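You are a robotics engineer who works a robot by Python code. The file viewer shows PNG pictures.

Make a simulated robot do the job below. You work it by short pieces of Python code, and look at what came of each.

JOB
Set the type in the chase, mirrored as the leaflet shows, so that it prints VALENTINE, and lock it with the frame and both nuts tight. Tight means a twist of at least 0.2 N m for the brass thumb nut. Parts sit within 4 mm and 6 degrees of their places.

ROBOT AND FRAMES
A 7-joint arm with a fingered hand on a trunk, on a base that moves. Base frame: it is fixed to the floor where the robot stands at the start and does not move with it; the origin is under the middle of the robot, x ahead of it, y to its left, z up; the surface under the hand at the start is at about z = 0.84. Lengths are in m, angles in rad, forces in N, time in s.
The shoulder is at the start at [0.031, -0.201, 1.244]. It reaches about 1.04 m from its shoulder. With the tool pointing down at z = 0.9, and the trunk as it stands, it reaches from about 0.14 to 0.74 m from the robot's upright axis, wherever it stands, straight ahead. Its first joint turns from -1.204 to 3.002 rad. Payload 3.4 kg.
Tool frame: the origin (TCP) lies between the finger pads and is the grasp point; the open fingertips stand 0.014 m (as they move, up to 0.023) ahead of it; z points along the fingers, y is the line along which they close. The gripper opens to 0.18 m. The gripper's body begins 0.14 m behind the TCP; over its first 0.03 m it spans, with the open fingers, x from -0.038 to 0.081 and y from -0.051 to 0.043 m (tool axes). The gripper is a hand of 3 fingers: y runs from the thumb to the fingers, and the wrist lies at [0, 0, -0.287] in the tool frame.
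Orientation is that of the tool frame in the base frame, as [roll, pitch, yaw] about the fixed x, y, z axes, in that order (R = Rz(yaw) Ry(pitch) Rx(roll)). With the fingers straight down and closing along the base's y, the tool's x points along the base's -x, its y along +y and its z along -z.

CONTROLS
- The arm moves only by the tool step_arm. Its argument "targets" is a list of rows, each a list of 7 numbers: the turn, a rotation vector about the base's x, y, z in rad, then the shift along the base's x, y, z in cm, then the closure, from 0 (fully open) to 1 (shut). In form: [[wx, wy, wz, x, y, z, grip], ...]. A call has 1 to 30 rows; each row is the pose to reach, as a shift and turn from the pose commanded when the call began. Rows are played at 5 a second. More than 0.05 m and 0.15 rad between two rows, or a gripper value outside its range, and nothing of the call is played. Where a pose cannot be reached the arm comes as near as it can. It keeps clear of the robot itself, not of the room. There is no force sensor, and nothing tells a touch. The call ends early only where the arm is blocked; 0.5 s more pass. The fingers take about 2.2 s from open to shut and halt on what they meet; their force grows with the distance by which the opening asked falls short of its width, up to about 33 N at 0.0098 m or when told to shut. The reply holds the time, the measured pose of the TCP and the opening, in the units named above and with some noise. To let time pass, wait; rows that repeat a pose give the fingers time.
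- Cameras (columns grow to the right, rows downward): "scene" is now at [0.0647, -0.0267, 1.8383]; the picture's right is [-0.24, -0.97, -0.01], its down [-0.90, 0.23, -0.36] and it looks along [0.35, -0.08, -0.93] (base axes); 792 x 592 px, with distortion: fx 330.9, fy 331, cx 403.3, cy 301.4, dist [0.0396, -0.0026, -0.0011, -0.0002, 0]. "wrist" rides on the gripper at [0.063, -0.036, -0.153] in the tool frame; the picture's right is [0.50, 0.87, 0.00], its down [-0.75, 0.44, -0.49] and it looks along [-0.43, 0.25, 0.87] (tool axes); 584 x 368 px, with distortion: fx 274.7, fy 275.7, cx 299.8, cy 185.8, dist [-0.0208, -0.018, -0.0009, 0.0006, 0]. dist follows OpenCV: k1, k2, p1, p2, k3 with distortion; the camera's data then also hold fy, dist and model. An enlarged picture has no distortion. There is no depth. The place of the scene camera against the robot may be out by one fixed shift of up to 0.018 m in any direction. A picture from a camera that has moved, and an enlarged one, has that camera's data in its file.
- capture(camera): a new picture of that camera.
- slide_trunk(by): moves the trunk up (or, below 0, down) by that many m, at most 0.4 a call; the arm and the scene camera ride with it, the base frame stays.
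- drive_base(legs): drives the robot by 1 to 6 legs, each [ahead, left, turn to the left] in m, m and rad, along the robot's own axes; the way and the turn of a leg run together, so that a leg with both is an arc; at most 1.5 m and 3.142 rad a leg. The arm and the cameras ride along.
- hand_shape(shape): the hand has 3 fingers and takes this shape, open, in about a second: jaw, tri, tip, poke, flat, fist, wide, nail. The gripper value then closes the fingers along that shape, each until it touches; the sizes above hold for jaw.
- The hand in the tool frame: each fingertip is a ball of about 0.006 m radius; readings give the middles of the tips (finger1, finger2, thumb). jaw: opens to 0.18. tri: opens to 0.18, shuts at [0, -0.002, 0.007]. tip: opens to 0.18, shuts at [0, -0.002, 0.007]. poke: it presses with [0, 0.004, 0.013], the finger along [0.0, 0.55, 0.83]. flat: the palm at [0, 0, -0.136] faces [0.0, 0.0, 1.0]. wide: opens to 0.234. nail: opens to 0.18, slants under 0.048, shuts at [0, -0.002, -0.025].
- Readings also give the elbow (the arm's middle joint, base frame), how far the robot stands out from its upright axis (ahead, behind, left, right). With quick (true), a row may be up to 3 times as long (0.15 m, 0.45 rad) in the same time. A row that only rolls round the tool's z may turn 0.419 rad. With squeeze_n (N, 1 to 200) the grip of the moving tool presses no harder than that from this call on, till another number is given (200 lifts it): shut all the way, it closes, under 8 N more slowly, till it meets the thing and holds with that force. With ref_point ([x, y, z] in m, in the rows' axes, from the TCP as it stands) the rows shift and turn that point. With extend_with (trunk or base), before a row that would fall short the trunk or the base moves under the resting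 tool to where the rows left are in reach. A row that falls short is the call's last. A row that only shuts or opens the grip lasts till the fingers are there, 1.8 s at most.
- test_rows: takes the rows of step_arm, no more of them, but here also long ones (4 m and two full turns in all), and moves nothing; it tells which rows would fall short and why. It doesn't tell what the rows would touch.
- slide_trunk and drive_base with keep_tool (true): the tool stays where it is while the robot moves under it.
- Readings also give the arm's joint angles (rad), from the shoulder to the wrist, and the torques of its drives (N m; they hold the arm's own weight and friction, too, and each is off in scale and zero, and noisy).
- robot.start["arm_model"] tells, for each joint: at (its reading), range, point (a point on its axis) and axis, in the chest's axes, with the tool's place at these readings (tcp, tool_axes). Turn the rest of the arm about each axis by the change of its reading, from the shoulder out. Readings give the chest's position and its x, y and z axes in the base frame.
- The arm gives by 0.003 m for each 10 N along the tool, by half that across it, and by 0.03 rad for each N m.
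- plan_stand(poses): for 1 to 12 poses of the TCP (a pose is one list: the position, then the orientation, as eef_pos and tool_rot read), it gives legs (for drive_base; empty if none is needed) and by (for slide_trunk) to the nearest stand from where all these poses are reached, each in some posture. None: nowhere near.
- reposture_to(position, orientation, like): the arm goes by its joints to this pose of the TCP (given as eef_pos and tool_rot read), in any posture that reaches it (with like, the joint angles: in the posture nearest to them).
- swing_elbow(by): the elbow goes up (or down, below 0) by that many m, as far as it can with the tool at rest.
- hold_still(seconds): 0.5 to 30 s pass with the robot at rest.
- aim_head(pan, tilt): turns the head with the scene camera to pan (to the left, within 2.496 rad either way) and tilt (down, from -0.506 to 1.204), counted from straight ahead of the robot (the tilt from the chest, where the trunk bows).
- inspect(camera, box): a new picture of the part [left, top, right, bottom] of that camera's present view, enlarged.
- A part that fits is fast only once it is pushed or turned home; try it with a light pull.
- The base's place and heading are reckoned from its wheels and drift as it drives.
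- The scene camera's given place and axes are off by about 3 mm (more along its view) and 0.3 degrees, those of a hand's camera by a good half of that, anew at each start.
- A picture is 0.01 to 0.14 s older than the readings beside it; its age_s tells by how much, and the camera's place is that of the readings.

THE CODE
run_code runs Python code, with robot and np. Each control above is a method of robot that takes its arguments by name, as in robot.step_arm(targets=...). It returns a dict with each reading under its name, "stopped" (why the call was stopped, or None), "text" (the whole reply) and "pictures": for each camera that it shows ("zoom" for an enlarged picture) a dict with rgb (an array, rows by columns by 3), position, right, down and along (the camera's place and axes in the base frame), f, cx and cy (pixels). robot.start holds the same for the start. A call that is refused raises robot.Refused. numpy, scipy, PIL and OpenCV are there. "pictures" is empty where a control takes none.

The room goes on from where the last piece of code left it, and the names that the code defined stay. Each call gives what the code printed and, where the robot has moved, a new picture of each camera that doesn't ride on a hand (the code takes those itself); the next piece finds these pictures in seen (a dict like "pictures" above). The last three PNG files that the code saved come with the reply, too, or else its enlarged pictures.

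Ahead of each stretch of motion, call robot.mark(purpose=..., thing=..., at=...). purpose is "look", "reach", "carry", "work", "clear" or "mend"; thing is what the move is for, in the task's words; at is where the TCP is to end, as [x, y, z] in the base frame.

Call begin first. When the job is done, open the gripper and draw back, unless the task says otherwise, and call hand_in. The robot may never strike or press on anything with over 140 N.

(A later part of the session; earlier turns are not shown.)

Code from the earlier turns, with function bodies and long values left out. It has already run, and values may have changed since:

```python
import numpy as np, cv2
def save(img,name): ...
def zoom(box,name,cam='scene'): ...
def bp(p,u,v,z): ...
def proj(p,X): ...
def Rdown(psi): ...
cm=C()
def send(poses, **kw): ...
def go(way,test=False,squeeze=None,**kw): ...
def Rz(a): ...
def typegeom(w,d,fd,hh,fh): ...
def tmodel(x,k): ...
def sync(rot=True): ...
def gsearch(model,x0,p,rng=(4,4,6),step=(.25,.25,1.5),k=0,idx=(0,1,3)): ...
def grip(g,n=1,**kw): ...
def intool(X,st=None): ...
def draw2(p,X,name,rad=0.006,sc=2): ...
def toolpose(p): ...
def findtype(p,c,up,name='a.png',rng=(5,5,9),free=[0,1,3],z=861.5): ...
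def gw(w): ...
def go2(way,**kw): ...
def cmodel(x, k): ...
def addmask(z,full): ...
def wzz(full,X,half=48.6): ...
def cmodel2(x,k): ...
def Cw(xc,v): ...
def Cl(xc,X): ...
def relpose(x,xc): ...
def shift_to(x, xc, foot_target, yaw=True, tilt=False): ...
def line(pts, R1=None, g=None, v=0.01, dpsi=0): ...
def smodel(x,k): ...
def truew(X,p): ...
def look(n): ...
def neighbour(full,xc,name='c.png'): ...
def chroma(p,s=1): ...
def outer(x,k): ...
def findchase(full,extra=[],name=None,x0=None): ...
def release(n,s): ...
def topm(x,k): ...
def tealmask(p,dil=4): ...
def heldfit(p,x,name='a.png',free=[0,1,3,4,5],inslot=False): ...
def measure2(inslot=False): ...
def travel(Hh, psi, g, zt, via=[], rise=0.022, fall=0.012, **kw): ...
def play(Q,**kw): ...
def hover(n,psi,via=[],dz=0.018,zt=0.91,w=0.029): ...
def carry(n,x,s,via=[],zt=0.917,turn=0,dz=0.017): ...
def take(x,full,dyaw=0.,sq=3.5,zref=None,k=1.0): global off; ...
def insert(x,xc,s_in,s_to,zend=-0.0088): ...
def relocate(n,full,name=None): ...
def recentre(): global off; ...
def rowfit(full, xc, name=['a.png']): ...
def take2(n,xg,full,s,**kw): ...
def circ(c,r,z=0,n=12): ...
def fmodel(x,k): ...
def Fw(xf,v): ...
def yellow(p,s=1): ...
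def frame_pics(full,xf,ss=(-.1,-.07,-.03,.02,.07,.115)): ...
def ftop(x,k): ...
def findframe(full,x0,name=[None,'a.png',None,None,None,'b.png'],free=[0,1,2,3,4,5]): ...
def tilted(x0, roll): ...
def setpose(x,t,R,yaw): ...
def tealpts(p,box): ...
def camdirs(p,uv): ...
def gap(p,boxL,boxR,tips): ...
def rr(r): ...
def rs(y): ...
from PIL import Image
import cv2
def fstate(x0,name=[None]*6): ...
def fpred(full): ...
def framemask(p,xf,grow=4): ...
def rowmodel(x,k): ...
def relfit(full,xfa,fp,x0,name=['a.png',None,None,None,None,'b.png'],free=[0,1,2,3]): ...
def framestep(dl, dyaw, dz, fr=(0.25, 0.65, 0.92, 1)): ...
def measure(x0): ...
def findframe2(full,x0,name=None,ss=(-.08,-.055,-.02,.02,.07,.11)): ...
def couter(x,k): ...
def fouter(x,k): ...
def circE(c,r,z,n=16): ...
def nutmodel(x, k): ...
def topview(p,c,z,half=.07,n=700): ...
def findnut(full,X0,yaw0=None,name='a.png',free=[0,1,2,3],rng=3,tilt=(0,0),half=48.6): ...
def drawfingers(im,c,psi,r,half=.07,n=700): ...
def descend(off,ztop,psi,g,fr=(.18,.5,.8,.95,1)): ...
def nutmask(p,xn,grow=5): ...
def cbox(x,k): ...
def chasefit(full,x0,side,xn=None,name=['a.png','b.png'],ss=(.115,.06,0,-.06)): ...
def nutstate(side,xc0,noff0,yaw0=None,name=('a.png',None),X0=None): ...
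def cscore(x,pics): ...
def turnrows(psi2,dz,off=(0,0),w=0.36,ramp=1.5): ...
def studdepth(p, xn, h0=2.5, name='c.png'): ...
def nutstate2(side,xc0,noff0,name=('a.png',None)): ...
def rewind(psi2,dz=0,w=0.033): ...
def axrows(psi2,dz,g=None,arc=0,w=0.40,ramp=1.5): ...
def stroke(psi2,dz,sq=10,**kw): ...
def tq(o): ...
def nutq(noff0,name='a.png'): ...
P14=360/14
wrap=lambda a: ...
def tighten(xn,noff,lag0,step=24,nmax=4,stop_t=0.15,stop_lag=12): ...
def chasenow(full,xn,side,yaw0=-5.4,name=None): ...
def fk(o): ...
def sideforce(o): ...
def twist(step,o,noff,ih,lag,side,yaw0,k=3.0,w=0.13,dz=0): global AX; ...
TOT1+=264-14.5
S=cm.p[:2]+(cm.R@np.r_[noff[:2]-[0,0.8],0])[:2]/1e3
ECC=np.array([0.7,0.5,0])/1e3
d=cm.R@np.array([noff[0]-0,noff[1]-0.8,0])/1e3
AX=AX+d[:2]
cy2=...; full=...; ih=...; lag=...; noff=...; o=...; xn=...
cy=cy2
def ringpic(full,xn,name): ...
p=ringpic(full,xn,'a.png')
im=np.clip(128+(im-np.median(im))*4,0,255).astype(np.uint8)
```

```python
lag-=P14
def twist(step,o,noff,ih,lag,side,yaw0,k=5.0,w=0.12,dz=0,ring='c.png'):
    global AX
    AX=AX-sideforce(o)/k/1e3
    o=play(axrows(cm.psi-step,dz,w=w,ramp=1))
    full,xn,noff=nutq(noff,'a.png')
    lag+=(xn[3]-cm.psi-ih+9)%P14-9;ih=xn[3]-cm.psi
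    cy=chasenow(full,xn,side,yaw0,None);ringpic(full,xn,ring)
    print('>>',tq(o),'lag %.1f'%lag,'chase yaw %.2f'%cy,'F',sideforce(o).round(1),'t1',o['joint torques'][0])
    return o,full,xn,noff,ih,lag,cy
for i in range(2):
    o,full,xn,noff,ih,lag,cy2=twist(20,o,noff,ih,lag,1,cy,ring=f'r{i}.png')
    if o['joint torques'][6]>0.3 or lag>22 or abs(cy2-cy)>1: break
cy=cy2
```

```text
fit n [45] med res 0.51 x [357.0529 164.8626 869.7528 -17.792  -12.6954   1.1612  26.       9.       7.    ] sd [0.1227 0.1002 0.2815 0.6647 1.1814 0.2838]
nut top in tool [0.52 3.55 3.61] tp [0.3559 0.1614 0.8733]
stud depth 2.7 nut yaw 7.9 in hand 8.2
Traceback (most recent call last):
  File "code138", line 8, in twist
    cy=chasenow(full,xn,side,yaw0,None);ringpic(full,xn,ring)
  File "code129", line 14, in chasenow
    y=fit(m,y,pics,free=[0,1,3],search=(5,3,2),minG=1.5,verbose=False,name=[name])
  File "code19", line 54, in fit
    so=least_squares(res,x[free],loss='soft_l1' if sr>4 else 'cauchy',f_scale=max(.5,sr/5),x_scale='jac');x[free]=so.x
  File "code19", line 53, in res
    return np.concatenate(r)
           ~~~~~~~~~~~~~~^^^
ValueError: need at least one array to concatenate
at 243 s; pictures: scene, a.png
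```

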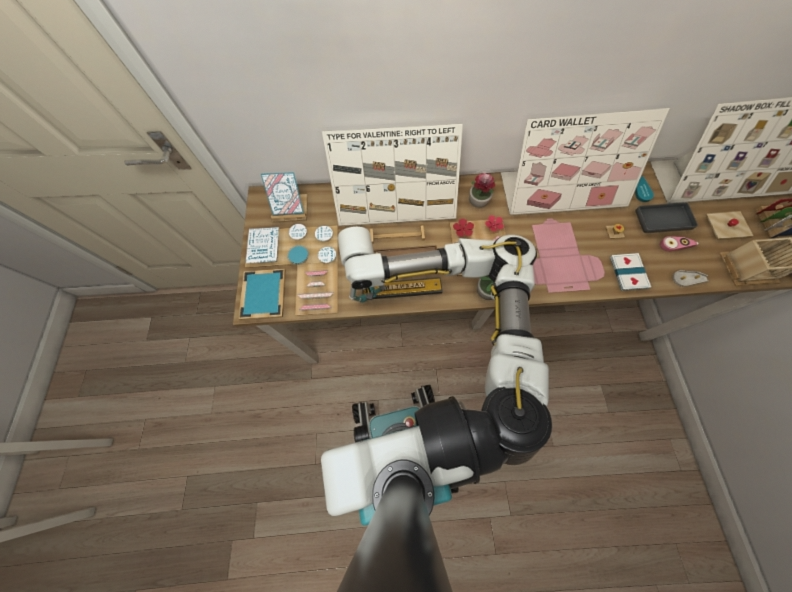

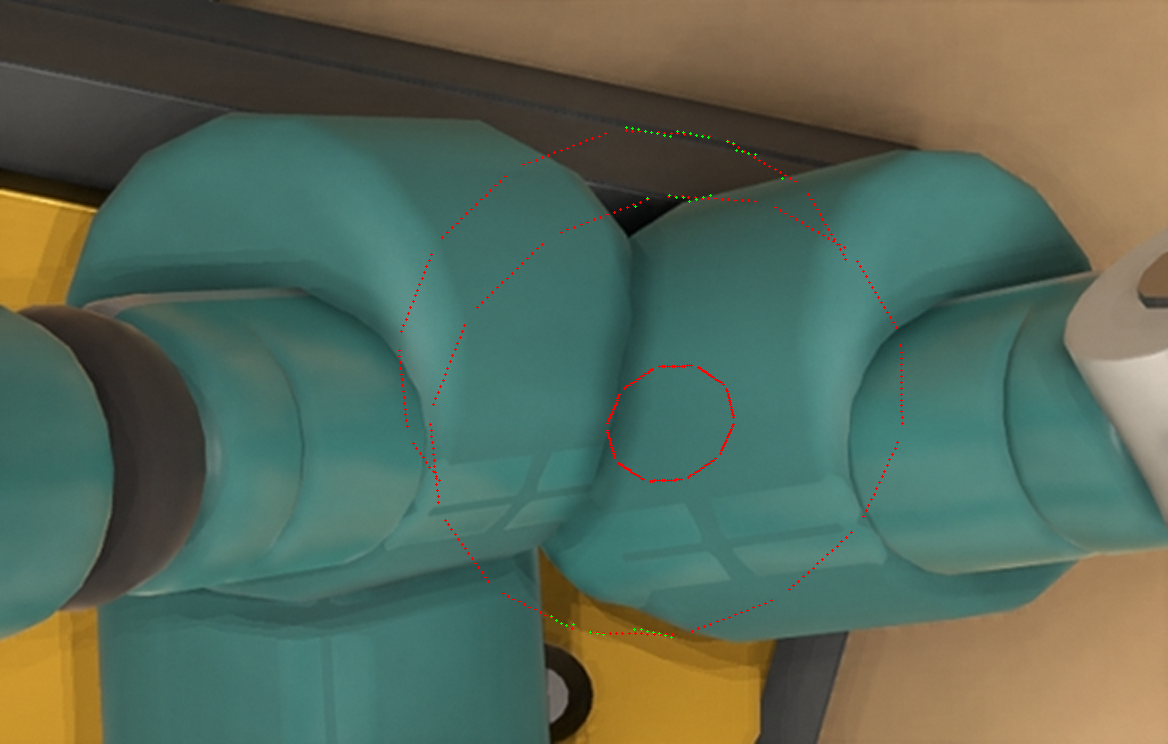

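```python
o=cm.st;print(o['text'],sideforce(o),cm.p,cm.psi)
full=robot.capture(camera='wrist')['pictures']['wrist']
save(np.array(Image.fromarray(full['rgb']).resize((1168,736),Image.LANCZOS)),'w.png')
z=zoom([335,255,450,325],'c.png')
```

```text
time_s: 241.8
eef_pos: [0.3569, 0.1579, 0.8748]
tool_rot: [3.136, -0.004, 2.689]
width: 0.021
shape: jaw
fingertips: [[0.0117, 0.0097, 0.0062], [-0.0066, -0.0128, -0.0002], [0.0002, -0.0134, 0.0059]]
joint angles: [1.312, 0.499, -1.477, 2.04, 1.318, -1.639, 0.401]
joint torques: [21.47, 0.75, 10.99, 0.93, -1.66, 0.37, 0.05]
elbow: [0.2383, -0.1883, 1.1467]
joints allow a turn about the tool's z of: [2.618, -3.316]
trunk travel left (down, up): [-0.351, 0.192]
robot x, y, heading: [-0.1297, 0.1681, 0.0]
stands out: [0.552, 0.288, 0.262, 0.427]
chest position: [-0.1156, 0.1664, 1.2448]
chest axes: [[0.9993, 0.001, -0.0383], [-0.0009, 1.0, 0.0027], [0.0383, -0.0027, 0.9993]]
head pan, tilt: [-0.246, 1.201] [3.2119 0.9889] [0.3584 0.1612 0.8755] 154.0
at 243 s; pictures: w.png, c.png
```

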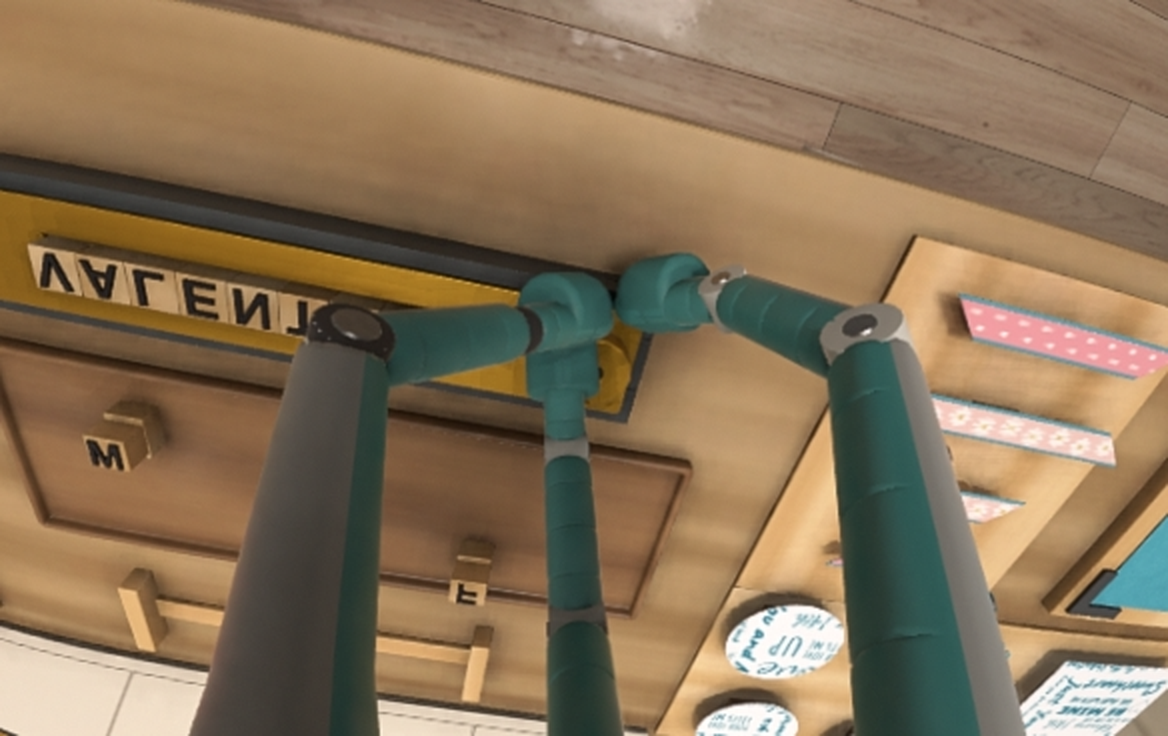

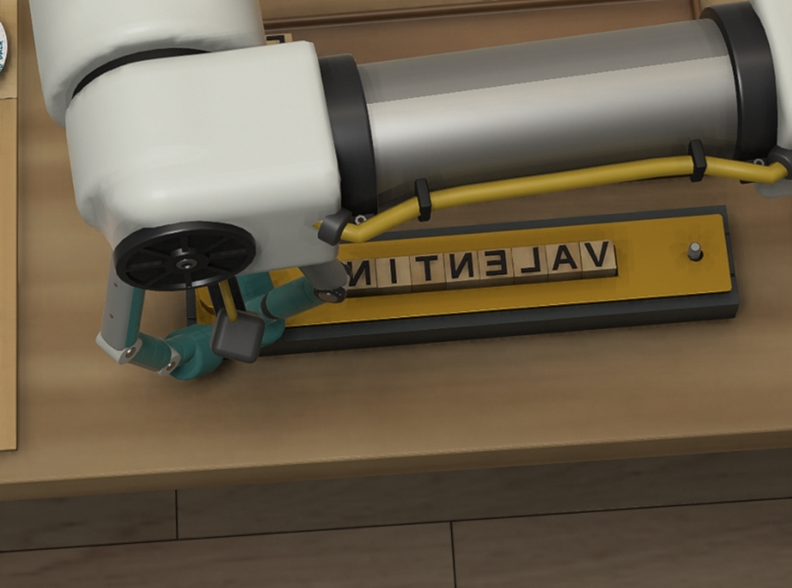

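```python
robot.mark(purpose='mend',thing='thumb nut',at=[0.374,0.159,0.877])
p0=cm.p.copy()
o=send([(p0+[0,0,.005],cm.R,1.0),(p0+[0,0,.012],cm.R,1.0),(p0+[0.004,0,.017],cm.R,gw(0.034)),(p0+[0.011,0,.018],cm.R,gw(0.034)),(p0+[0.014,0,.018],cm.R,gw(0.034))])
full=robot.capture(camera='wrist')['pictures']['wrist']
save(np.array(Image.fromarray(full['rgb']).resize((1168,736),Image.LANCZOS)),'w.png')
print(tq(o),o['eef_pos'])
```

```text
psi 154 t7 -0.07 w 32.9 tips [[20.0, 11.8, 7.8], [-20.1, 11.0, 6.9], [0.3, -22.7, 7.1]] [0.3735, 0.1607, 0.8941]
at 244 s; pictures: scene, w.png
```

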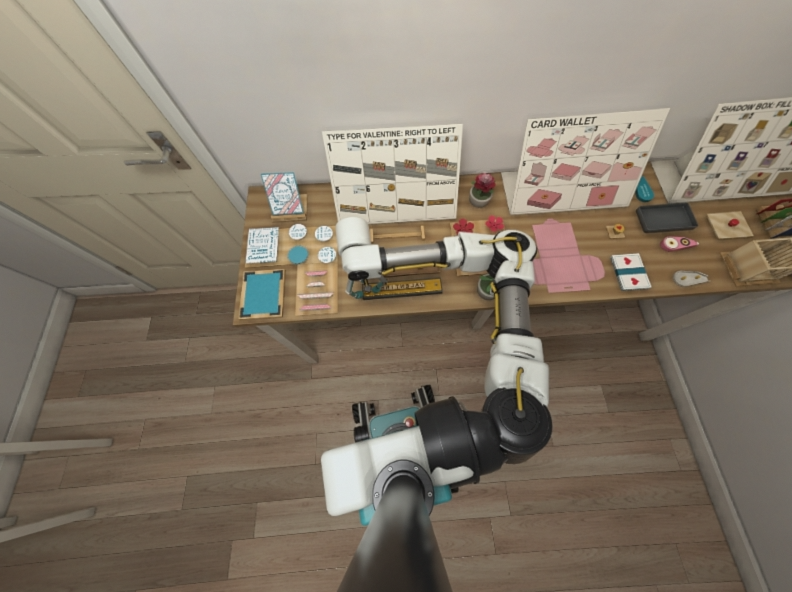

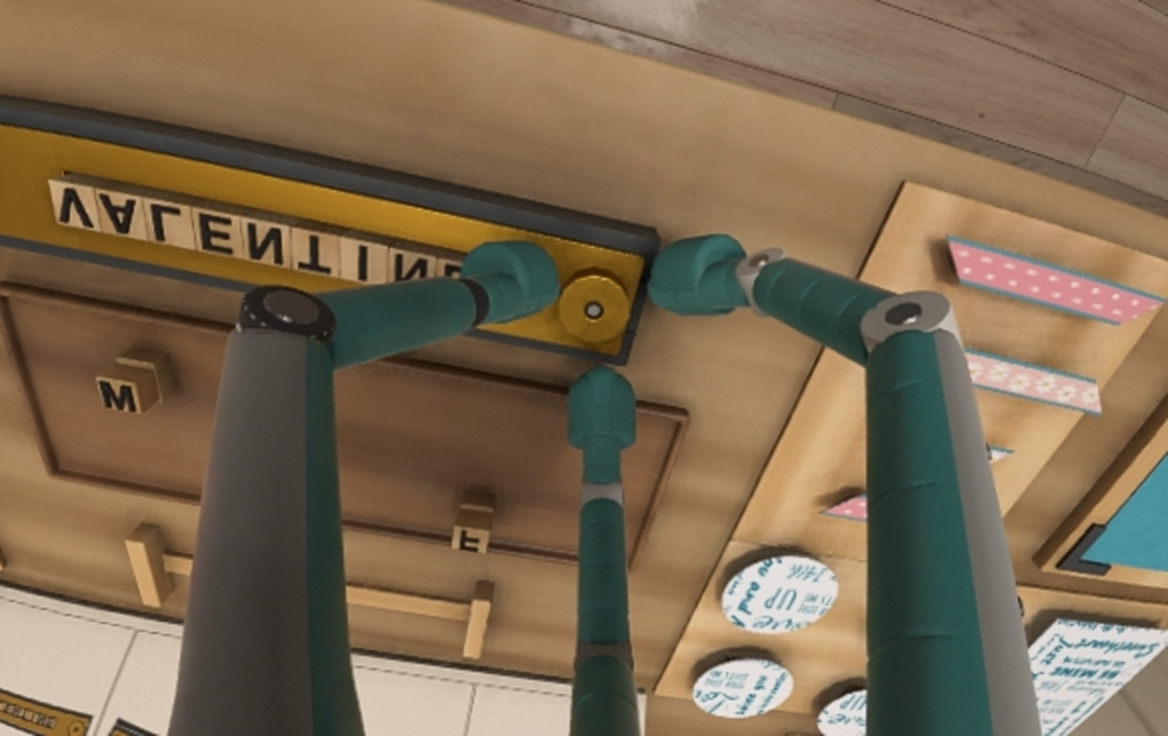

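```python
tp,tR=toolpose(full)
X=bp(full,594/2,311/2,0.8675);print(X)
xn,noff,pz=findnut(full,X,None,free=[0,1,2,3,4,5],name='a.png')
print(studdepth(pz,xn))
cy=chasenow(full,xn,1,-7,'b.png');print(cy,xn[3]%P14)
ringpic(full,xn,'c.png');
```

```text
[0.3761 0.1598 0.8675]
fit n [413] med res 0.13 x [376.0147 159.6812 867.2124   5.4226   0.0469   0.0041  26.       9.       7.    ] sd [0.0252 0.0064 0.0617 0.1781 0.09   0.0933]
nut top in tool [-5.2  -0.58 24.65] tp [0.3716 0.1623 0.8919]
(np.float64(0.0), 2.0)
-8.700120537220695 5.422610926644553
at 244 s; pictures: a.png, b.png, c.png
```

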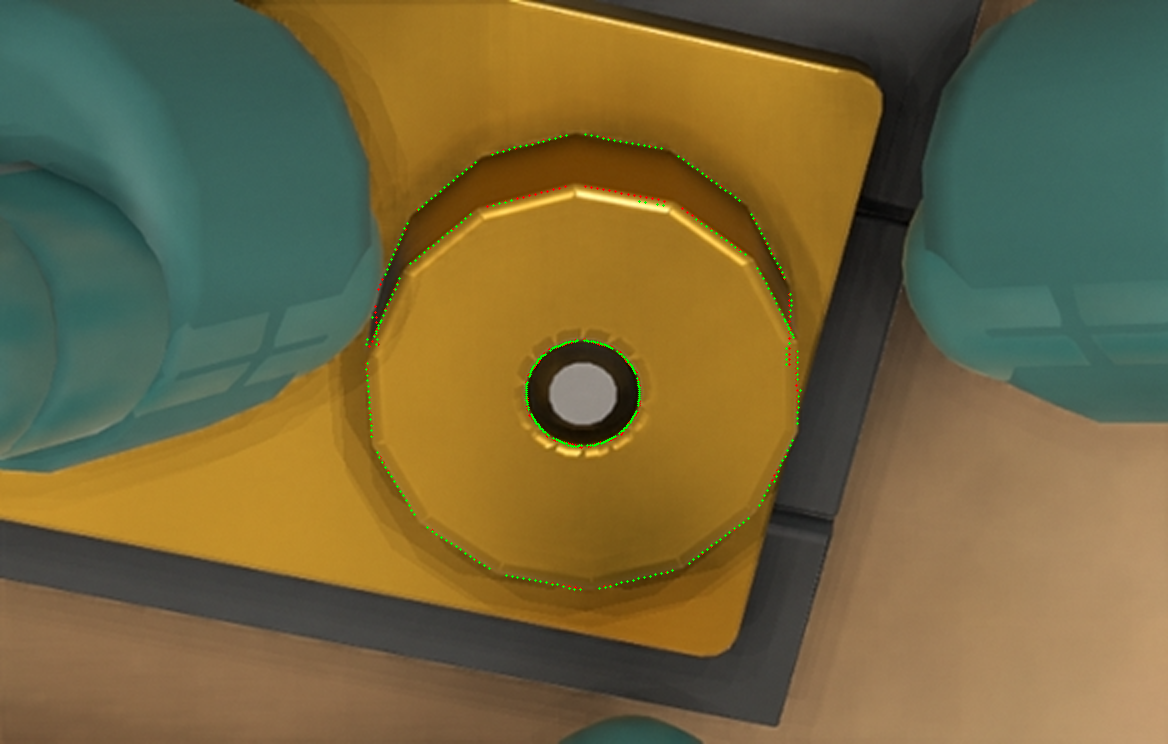

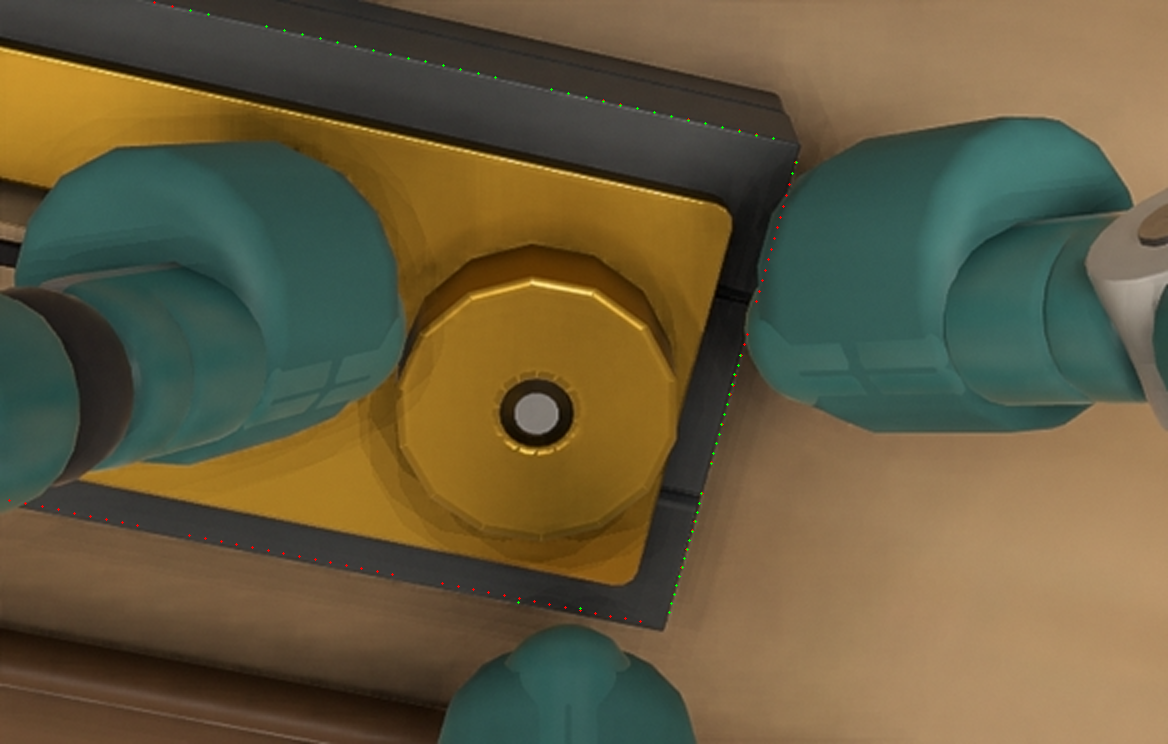

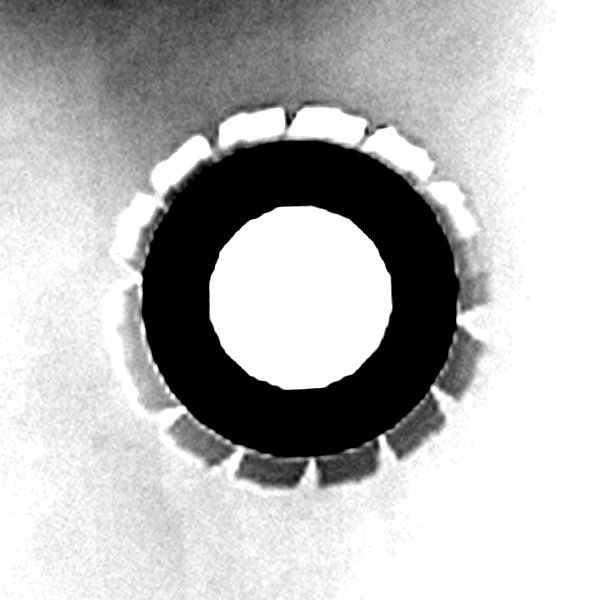

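```python
S=cm.p[:2]+(cm.R@np.r_[noff[:2]-[0,0.6],0])[:2]/1e3
AX=S+(cm.R@ECC)[:2]
zg=cm.p[2]-(noff[2]-6.6)/1e3
robot.mark(purpose='mend',thing='thumb nut',at=[float(AX[0]),float(AX[1]),float(zg)])
psi2=262
way=[(np.r_[AX-(Rdown(215)@ECC)[:2],cm.p[2]-.008],215,cm.g),(np.r_[AX-(Rdown(psi2)@ECC)[:2],zg+.003],psi2-6,cm.g),(np.r_[AX-(Rdown(psi2)@ECC)[:2],zg],psi2,cm.g)]
o=go(way,blend=.004,w=0.148,ramp=1.5)
full,xn,noff=nutq([0,0.8,6.6]);print(tq(o),cm.p,sideforce(o),o['joint torques'])
```

```text
fit n [389] med res 0.16 x [373.8789 159.364  867.6809   5.5653   0.3456  -0.0858  26.       9.       7.    ] sd [0.0126 0.0292 0.0668 0.1774 0.087  0.1083]
nut top in tool [-0.54  1.8   6.76] tp [0.3756 0.1585 0.8744]
stud depth -0.05 nut yaw 5.6 in hand 0.7
psi 262 t7 -0.10 w 33.1 tips [[19.0, 11.6, 7.0], [-20.1, 11.0, 6.9], [0.3, -22.7, 7.1]] [0.3768 0.1593 0.8755] [-0.1092 -0.0613] [20.34, 0.96, 9.27, 1.36, -0.73, 0.02, -0.1]
at 248 s; pictures: scene, a.png
```

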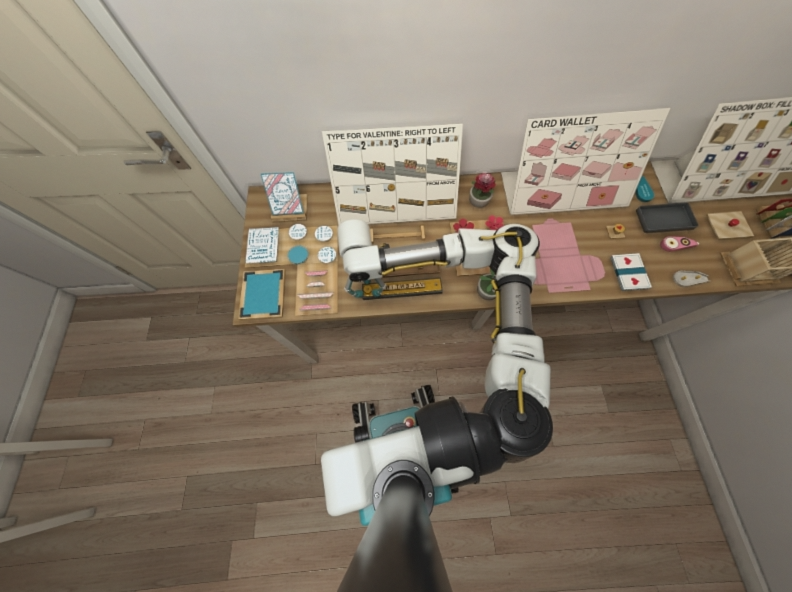

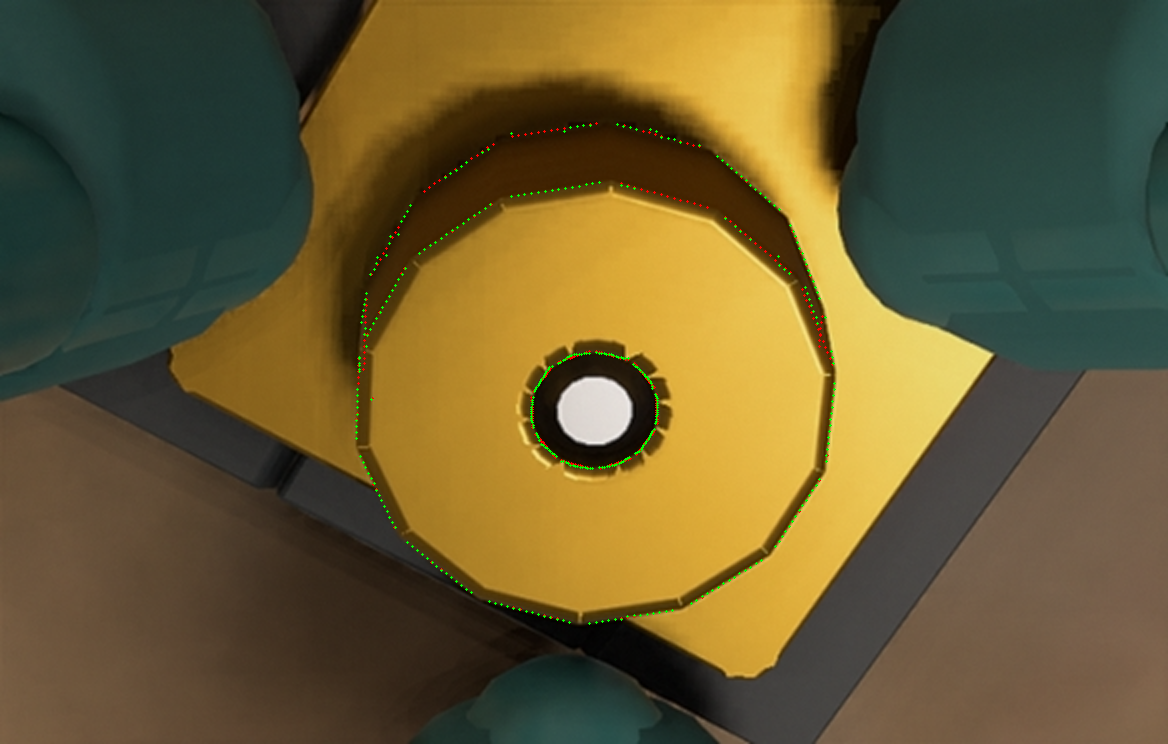

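```python
robot.mark(purpose='work',thing='thumb nut',at=[float(v) for v in cm.p])
d=cm.R@np.array([noff[0]-0.1,noff[1]-0.8,0])/1e3;AX=AX+d[:2];p=cm.p+d+[0,0,-.0004]
def tipst(o):
    T=np.array(o['fingertips'])*1e3
    s=[-.5*T[0,0]+.866*T[0,1],-.5*T[1,0]-.866*T[1,1]];r=[.866*T[0,0]+.5*T[0,1],-.866*T[1,0]+.5*T[1,1],-T[2,1]]
    return np.array(s),np.array(r),T[:,2]
def show(o):
    s,r,z=tipst(o);F=sideforce(o);Ft=(cm.R.T@np.r_[F,0])[:2]
    print('t %.1f psi %.0f t7 %.2f'%(o['time_s'],cm.psi,o['joint torques'][6]),'tang',s.round(1),'rad',r.round(1),'z',z.round(1),'Ftool',Ft.round(1),'t1',o['joint torques'][0])
    return s,r,z,F
def creep(o,n,step=7,goal=0.28,k=8):
    global AX
    for i in range(n):
        AX=AX-sideforce(o)/k/1e3
        a=cm.psi-step
        o=play(np.array([np.r_[AX-(Rdown(a)@ECC)[:2],cm.p[2],a,1.0]]))
        s,r,z,F=show(o)
        if o['joint torques'][6]>=goal or abs(s).max()>5.5 or s.max()>2.5 or z.min()<4.3 or np.hypot(*F)>5.5: break
    return o
o=send([(p,cm.R,cm.g),(p,cm.R,1.0),(p,cm.R,1.0)],squeeze_n=15);show(o)
o=creep(o,4)
full,xn,noff=nutq([0.5,1,6]);ringpic(full,xn,'c.png');print('chase',chasenow(full,xn,1,cy))
```

```text
t 249.4 psi 262 t7 -0.04 tang [1. 0.] rad [18.3 16.5 16.1] z [7.1 7.1 6.4] Ftool [-1.6  0.8] t1 20.06
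t 250.3 psi 255 t7 0.06 tang [ 0.1 -2.2] rad [16.9 14.9 15.6] z [5.6 7.2 5.7] Ftool [-0.1  0.8] t1 21.8
t 251.1 psi 248 t7 0.14 tang [-2.1 -2.4] rad [17.3 13.5 15.6] z [6.  6.6 5.7] Ftool [ 1.2 -0.9] t1 21.21
t 251.9 psi 241 t7 0.23 tang [-2.1 -3. ] rad [17.3 15.1 16.3] z [6.  6.3 5.8] Ftool [ 0.9 -0.5] t1 20.84
t 252.7 psi 234 t7 0.03 tang [ 6.3 12.3] rad [-0.2  0.4  2.8] z [1.  0.3 3.1] Ftool [-3.8  0.2] t1 21.0
fit n [36] med res 0.26 x [374.9867 142.37   903.0566  -4.0069   6.3241   5.5892  26.       9.       7.    ] sd [0.0668 0.1752 0.4311 0.8719 0.3728 0.9069]
nut top in tool [ 11.79  -8.94 -28.66] tp [0.3745 0.1573 0.8745]
stud depth -1.0 nut yaw 21.7 in hand 19.1
chase -10.001479614986202
at 255 s; pictures: scene, a.png, c.png
```

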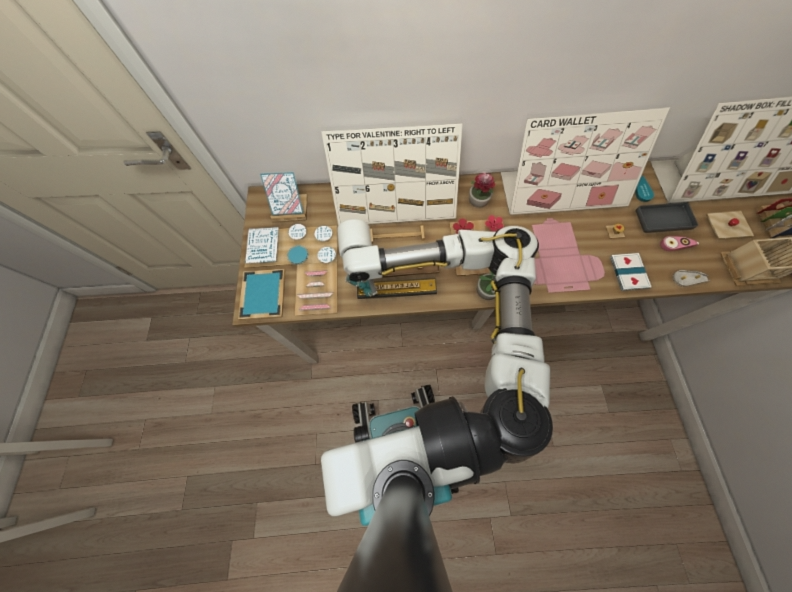

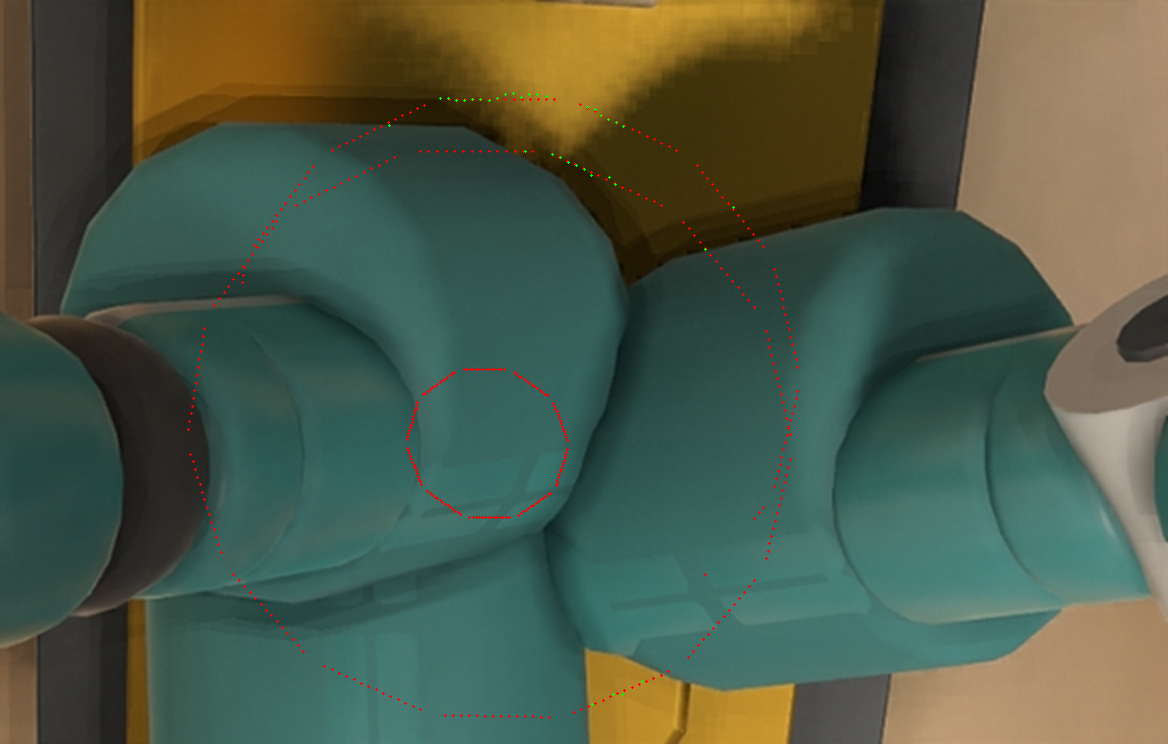

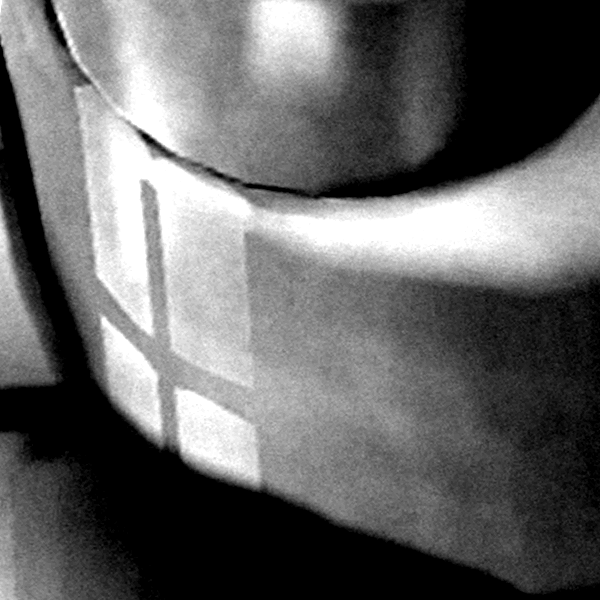

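```python
robot.mark(purpose='mend',thing='thumb nut',at=[0.378,0.172,0.893])
p0=cm.p.copy()
o=send([(p0+[0,0,.005],cm.R,1.0),(p0+[0,0,.012],cm.R,1.0),(p0+[0.001,0.004,.017],cm.R,gw(0.034)),(p0+[0.002,0.011,.018],cm.R,gw(0.034)),(p0+[0.002,0.014,.018],cm.R,gw(0.034))])
full=robot.capture(camera='wrist')['pictures']['wrist']
save(np.array(Image.fromarray(full['rgb']).resize((1168,736),Image.LANCZOS)),'w.png')
print(tq(o),o['eef_pos'])
tp,tR=toolpose(full)
xn,noff,pz=findnut(full,tp+[0,0,-.0247],None,free=[0,1,2,3,4,5],name='a.png',rng=6)
print(studdepth(pz,xn))
cy=chasenow(full,xn,1,-8,None);print(cy,xn[3]%P14)
ringpic(full,xn,'c.png');
```

```text
psi 234 t7 0.01 w 33.9 tips [[20.2, 10.2, 7.2], [-19.8, 10.8, 7.5], [0.0, -22.8, 7.0]] [0.3789, 0.1725, 0.8927]
fit n [359] med res 0.16 x [382.4493 172.6348 867.3224   2.5775   0.0443   0.0682  26.       9.       7.    ] sd [0.0081 0.0272 0.0669 0.19   0.1008 0.105 ]
nut top in tool [-4.4  -3.55 23.96] tp [0.3772 0.171  0.8913]
(np.float64(-0.05), 2.0)
-10.15815455545165 2.577534301820705
at 257 s; pictures: scene, w.png, a.png, c.png
```

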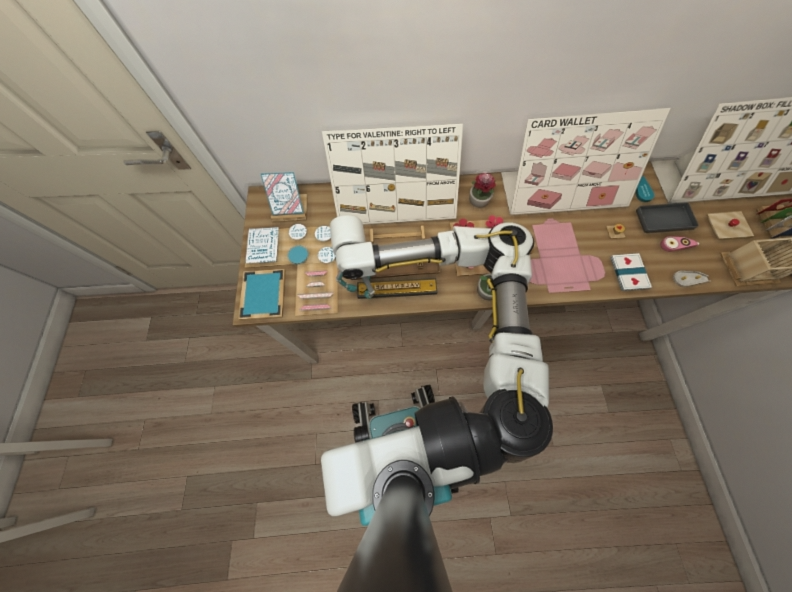

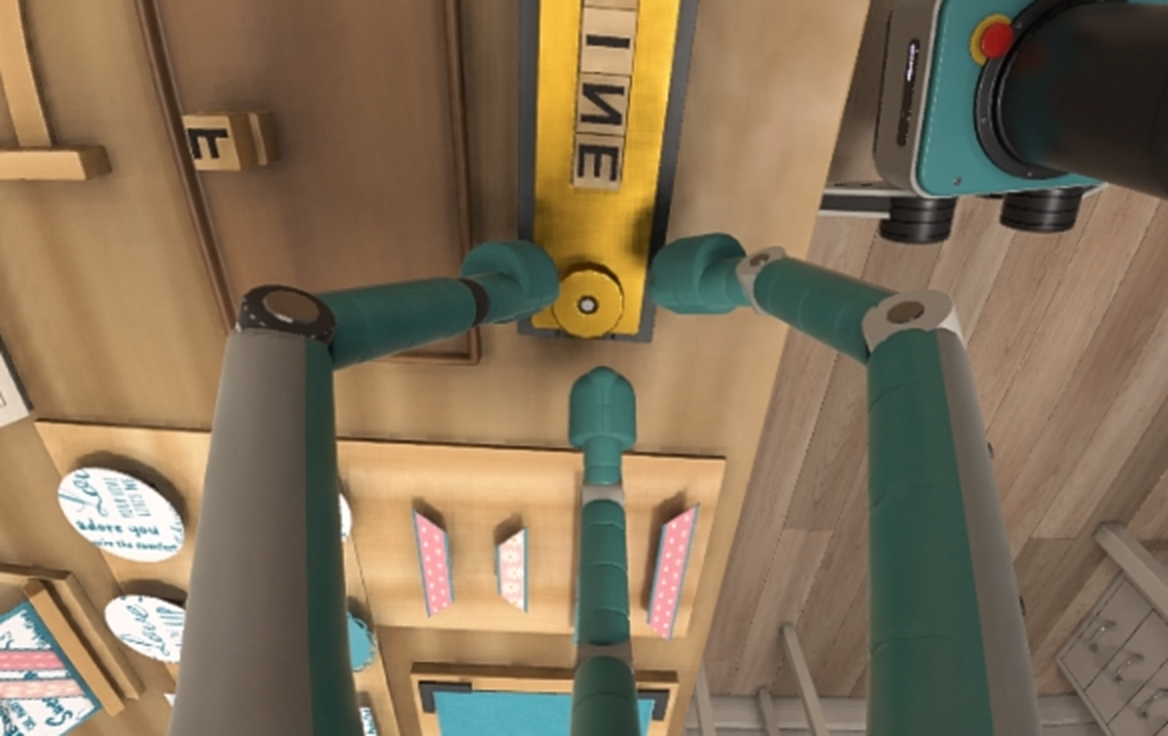

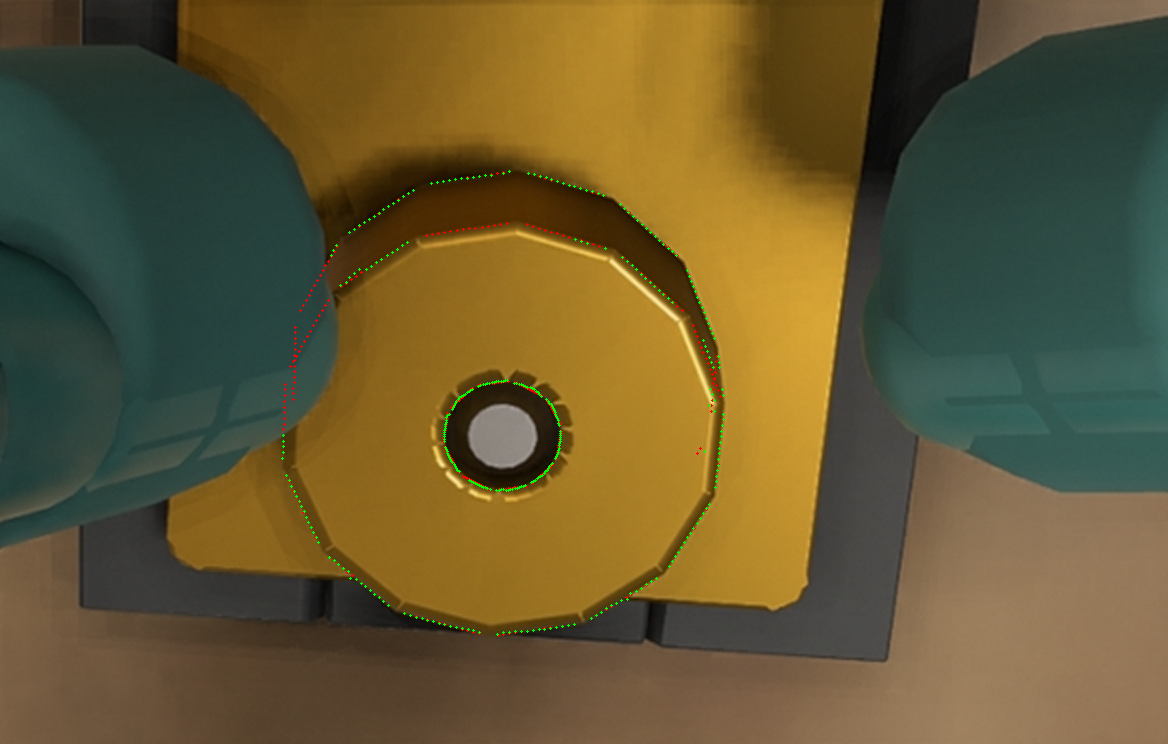

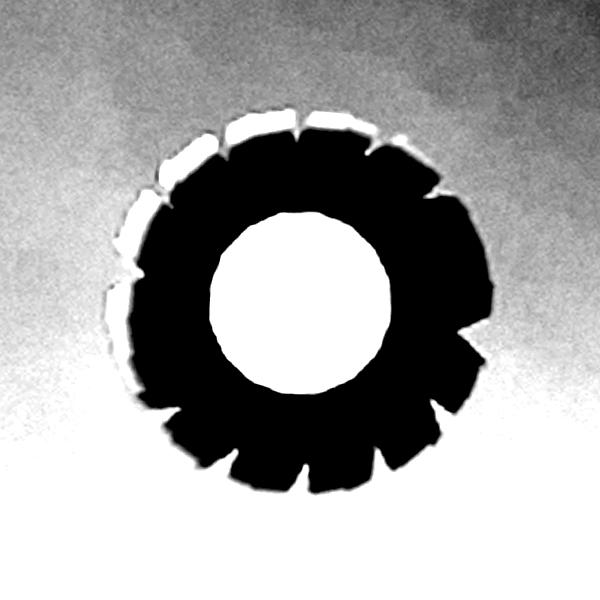

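```python
S=cm.p[:2]+(cm.R@np.r_[noff[:2]-[0,0.5],0])[:2]/1e3
ECC=np.array([0.4,0.2,0])/1e3
AX=S+(cm.R@ECC)[:2]
ztouch=cm.p[2]-(noff[2]-15.0)/1e3
robot.mark(purpose='work',thing='thumb nut',at=[float(AX[0]),float(AX[1]),float(ztouch)])
g7=gw(0.007)
p=np.r_[S,ztouch+0.002]
o=send([(cm.p*.5+p*.5+[0,0,.001],cm.R,g7),(p,cm.R,g7),(p,cm.R,g7)])
o0=o;show(o)
def downforce(o,o0):
    Ps,As,tcp=fk(o);J=np.cross(As,tcp-Ps)
    dt=np.array(o['joint torques'])-o0['joint torques']
    w=np.array([1/.6,1/.6,1/.4,1/.3,1/.1,1/.1])
    return np.linalg.lstsq(J[:6]*w[:,None],dt[:6]*w,rcond=None)[0]
full=robot.capture(camera='wrist')['pictures']['wrist']
zz=wzz(full,toolpose(full)[0]+[0,0,-.012],60);save(cv2.resize(zz['rgb'],None,fx=2,fy=2),'a.png')
o=send([(p+[0,0,-d],cm.R,g7) for d in(.002,.0045,.007)])
show(o);print(downforce(o,o0).round(1),o['eef_pos'],cm.p)
full=robot.capture(camera='wrist')['pictures']['wrist']
zz=wzz(full,toolpose(full)[0]+[0,0,-.012],60);save(cv2.resize(zz['rgb'],None,fx=2,fy=2),'b.png')
```

```text
t 257.9 psi 234 t7 -0.02 tang [-0.6  0.2] rad [7.  6.3 7.4] z [4.1 6.3 5.5] Ftool [0.1 0.1] t1 21.48
t 259.2 psi 234 t7 -0.07 tang [-0.1 -0.3] rad [10.1  9.5  8.8] z [7.4 6.7 7.1] Ftool [0.1 3.5] t1 16.36
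[  0.4   1.6 -12.2] [0.3847, 0.1749, 0.8835] [0.3841 0.175  0.8791]
at 259 s; pictures: scene, a.png, b.png
```

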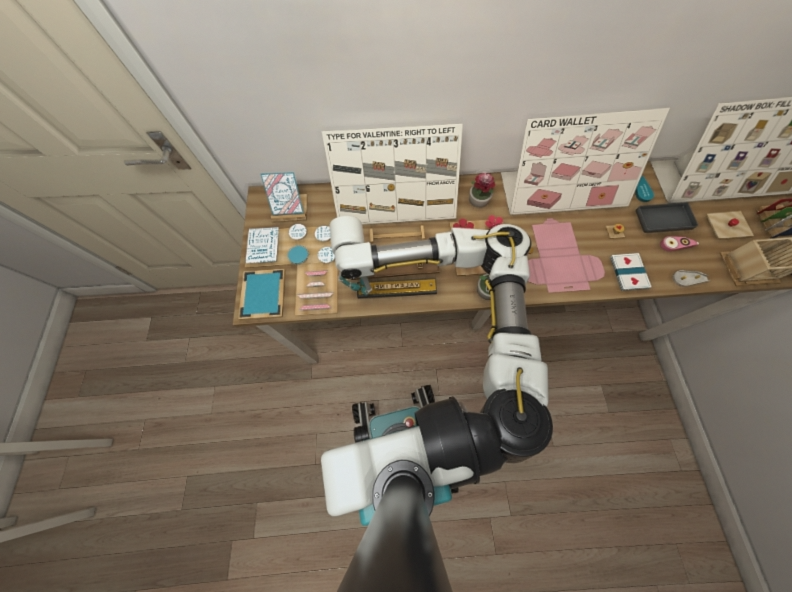

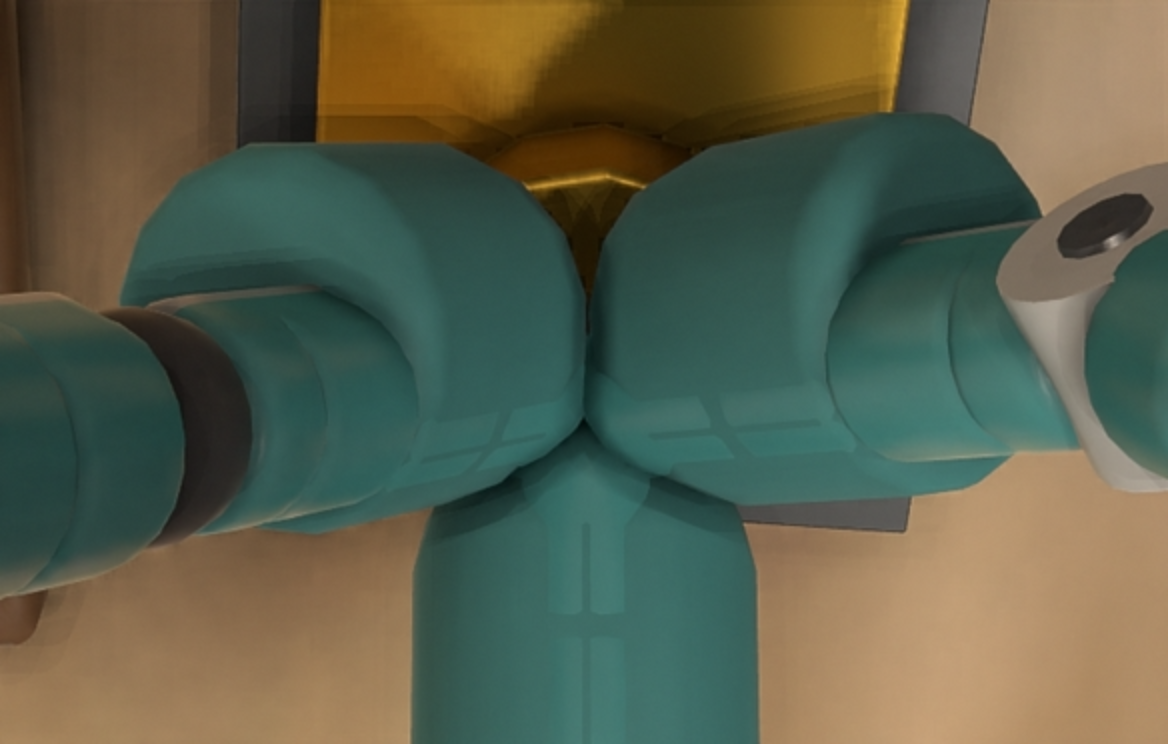

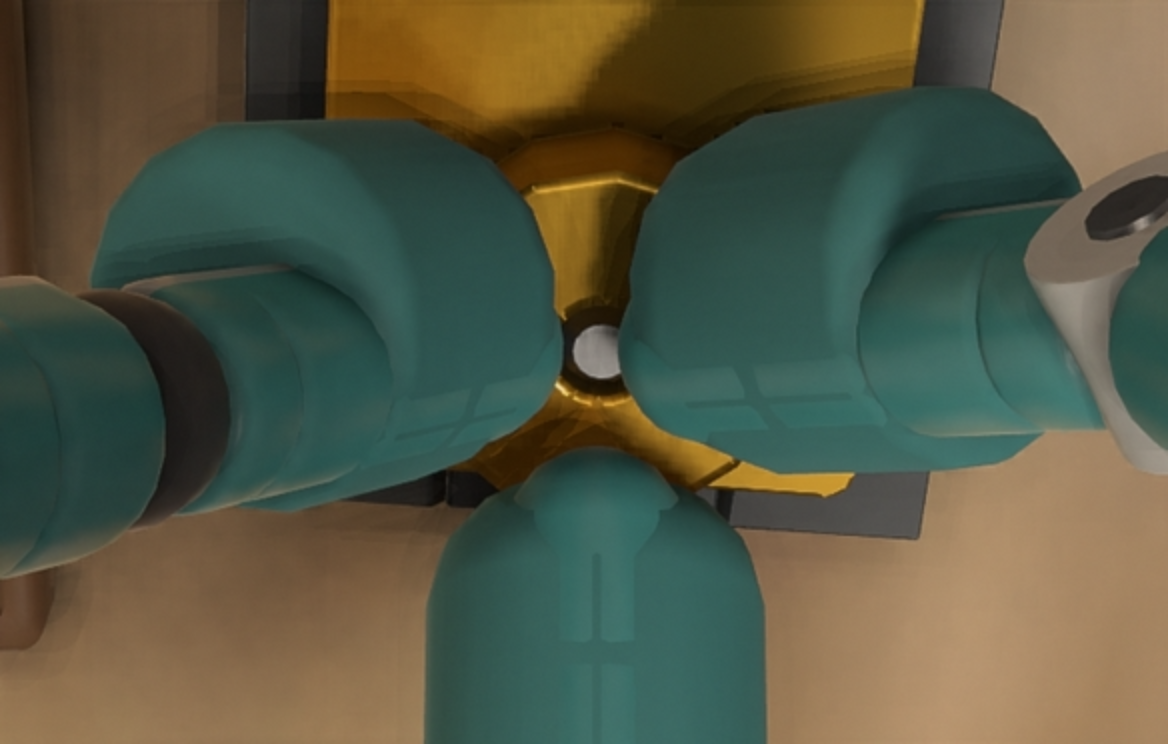

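```python
def pshow(o):
    show(o);F=downforce(o,o0);print('   F',F.round(1));return F
def presstep(o,da,dz,k=6):
    global AX
    AX=AX-sideforce(o)/k/1e3;a=cm.psi-da
    return play(np.array([np.r_[AX-(Rdown(a)@ECC)[:2],cm.p[2]+dz/1e3,a,cm.g]]))
o=presstep(o,0,-3.2);F=pshow(o)
o=presstep(o,0,-3.2);F=pshow(o)
for i in range(5):
    o=presstep(o,7,0);F=pshow(o);s,r,z=tipst(o)
    if o['joint torques'][6]>=0.32 or abs(s).max()>5 or z.min()<3.5 or r.max()>13: break
full=robot.capture(camera='wrist')['pictures']['wrist']
zz=wzz(full,toolpose(full)[0]+[0,0,-.012],60);save(cv2.resize(zz['rgb'],None,fx=2,fy=2),'b.png')
```

```text
t 259.9 psi 234 t7 -0.07 tang [-0.1 -0.3] rad [10.1  9.5  8.8] z [7.4 6.7 7.1] Ftool [-1.5  3.2] t1 14.57
   F [  2.7   2.7 -17.1]
t 260.5 psi 234 t7 -0.09 tang [-0.1 -0.3] rad [10.1  9.5  8.8] z [7.4 6.7 7.1] Ftool [-1.   2.8] t1 12.13
   F [  4.    1.8 -22.6]
t 261.3 psi 227 t7 0.07 tang [-1.4 -1.2] rad [9.4 8.4 8.8] z [7.  7.  7.1] Ftool [2.4 2.8] t1 9.98
   F [  2.6  -0.4 -25.1]
t 262.2 psi 220 t7 0.06 tang [-2.6  0.7] rad [10.4  9.2 10.3] z [6.6 7.2 7.7] Ftool [1.4 2.2] t1 10.28
   F [  3.7   0.2 -25.5]
t 263.2 psi 213 t7 0.07 tang [-1.4  0.8] rad [10.4 11.   9.4] z [6.8 6.9 7.1] Ftool [2.8 2.6] t1 11.02
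   F [  2.   0. -24.]
t 264.1 psi 206 t7 0.05 tang [-0.9 -0.7] rad [ 9.8 12.3 12.8] z [7.3 7.3 7.9] Ftool [-0.6  3.4] t1 11.76
   F [  4.2   2.8 -22.3]
t 264.9 psi 199 t7 0.11 tang [-1.6 -2.2] rad [ 8.8 12.   9.7] z [6.6 7.8 8. ] Ftool [0.3 2.2] t1 11.78
   F [  4.4   1.5 -22.7]
at 265 s; pictures: scene, b.png
```

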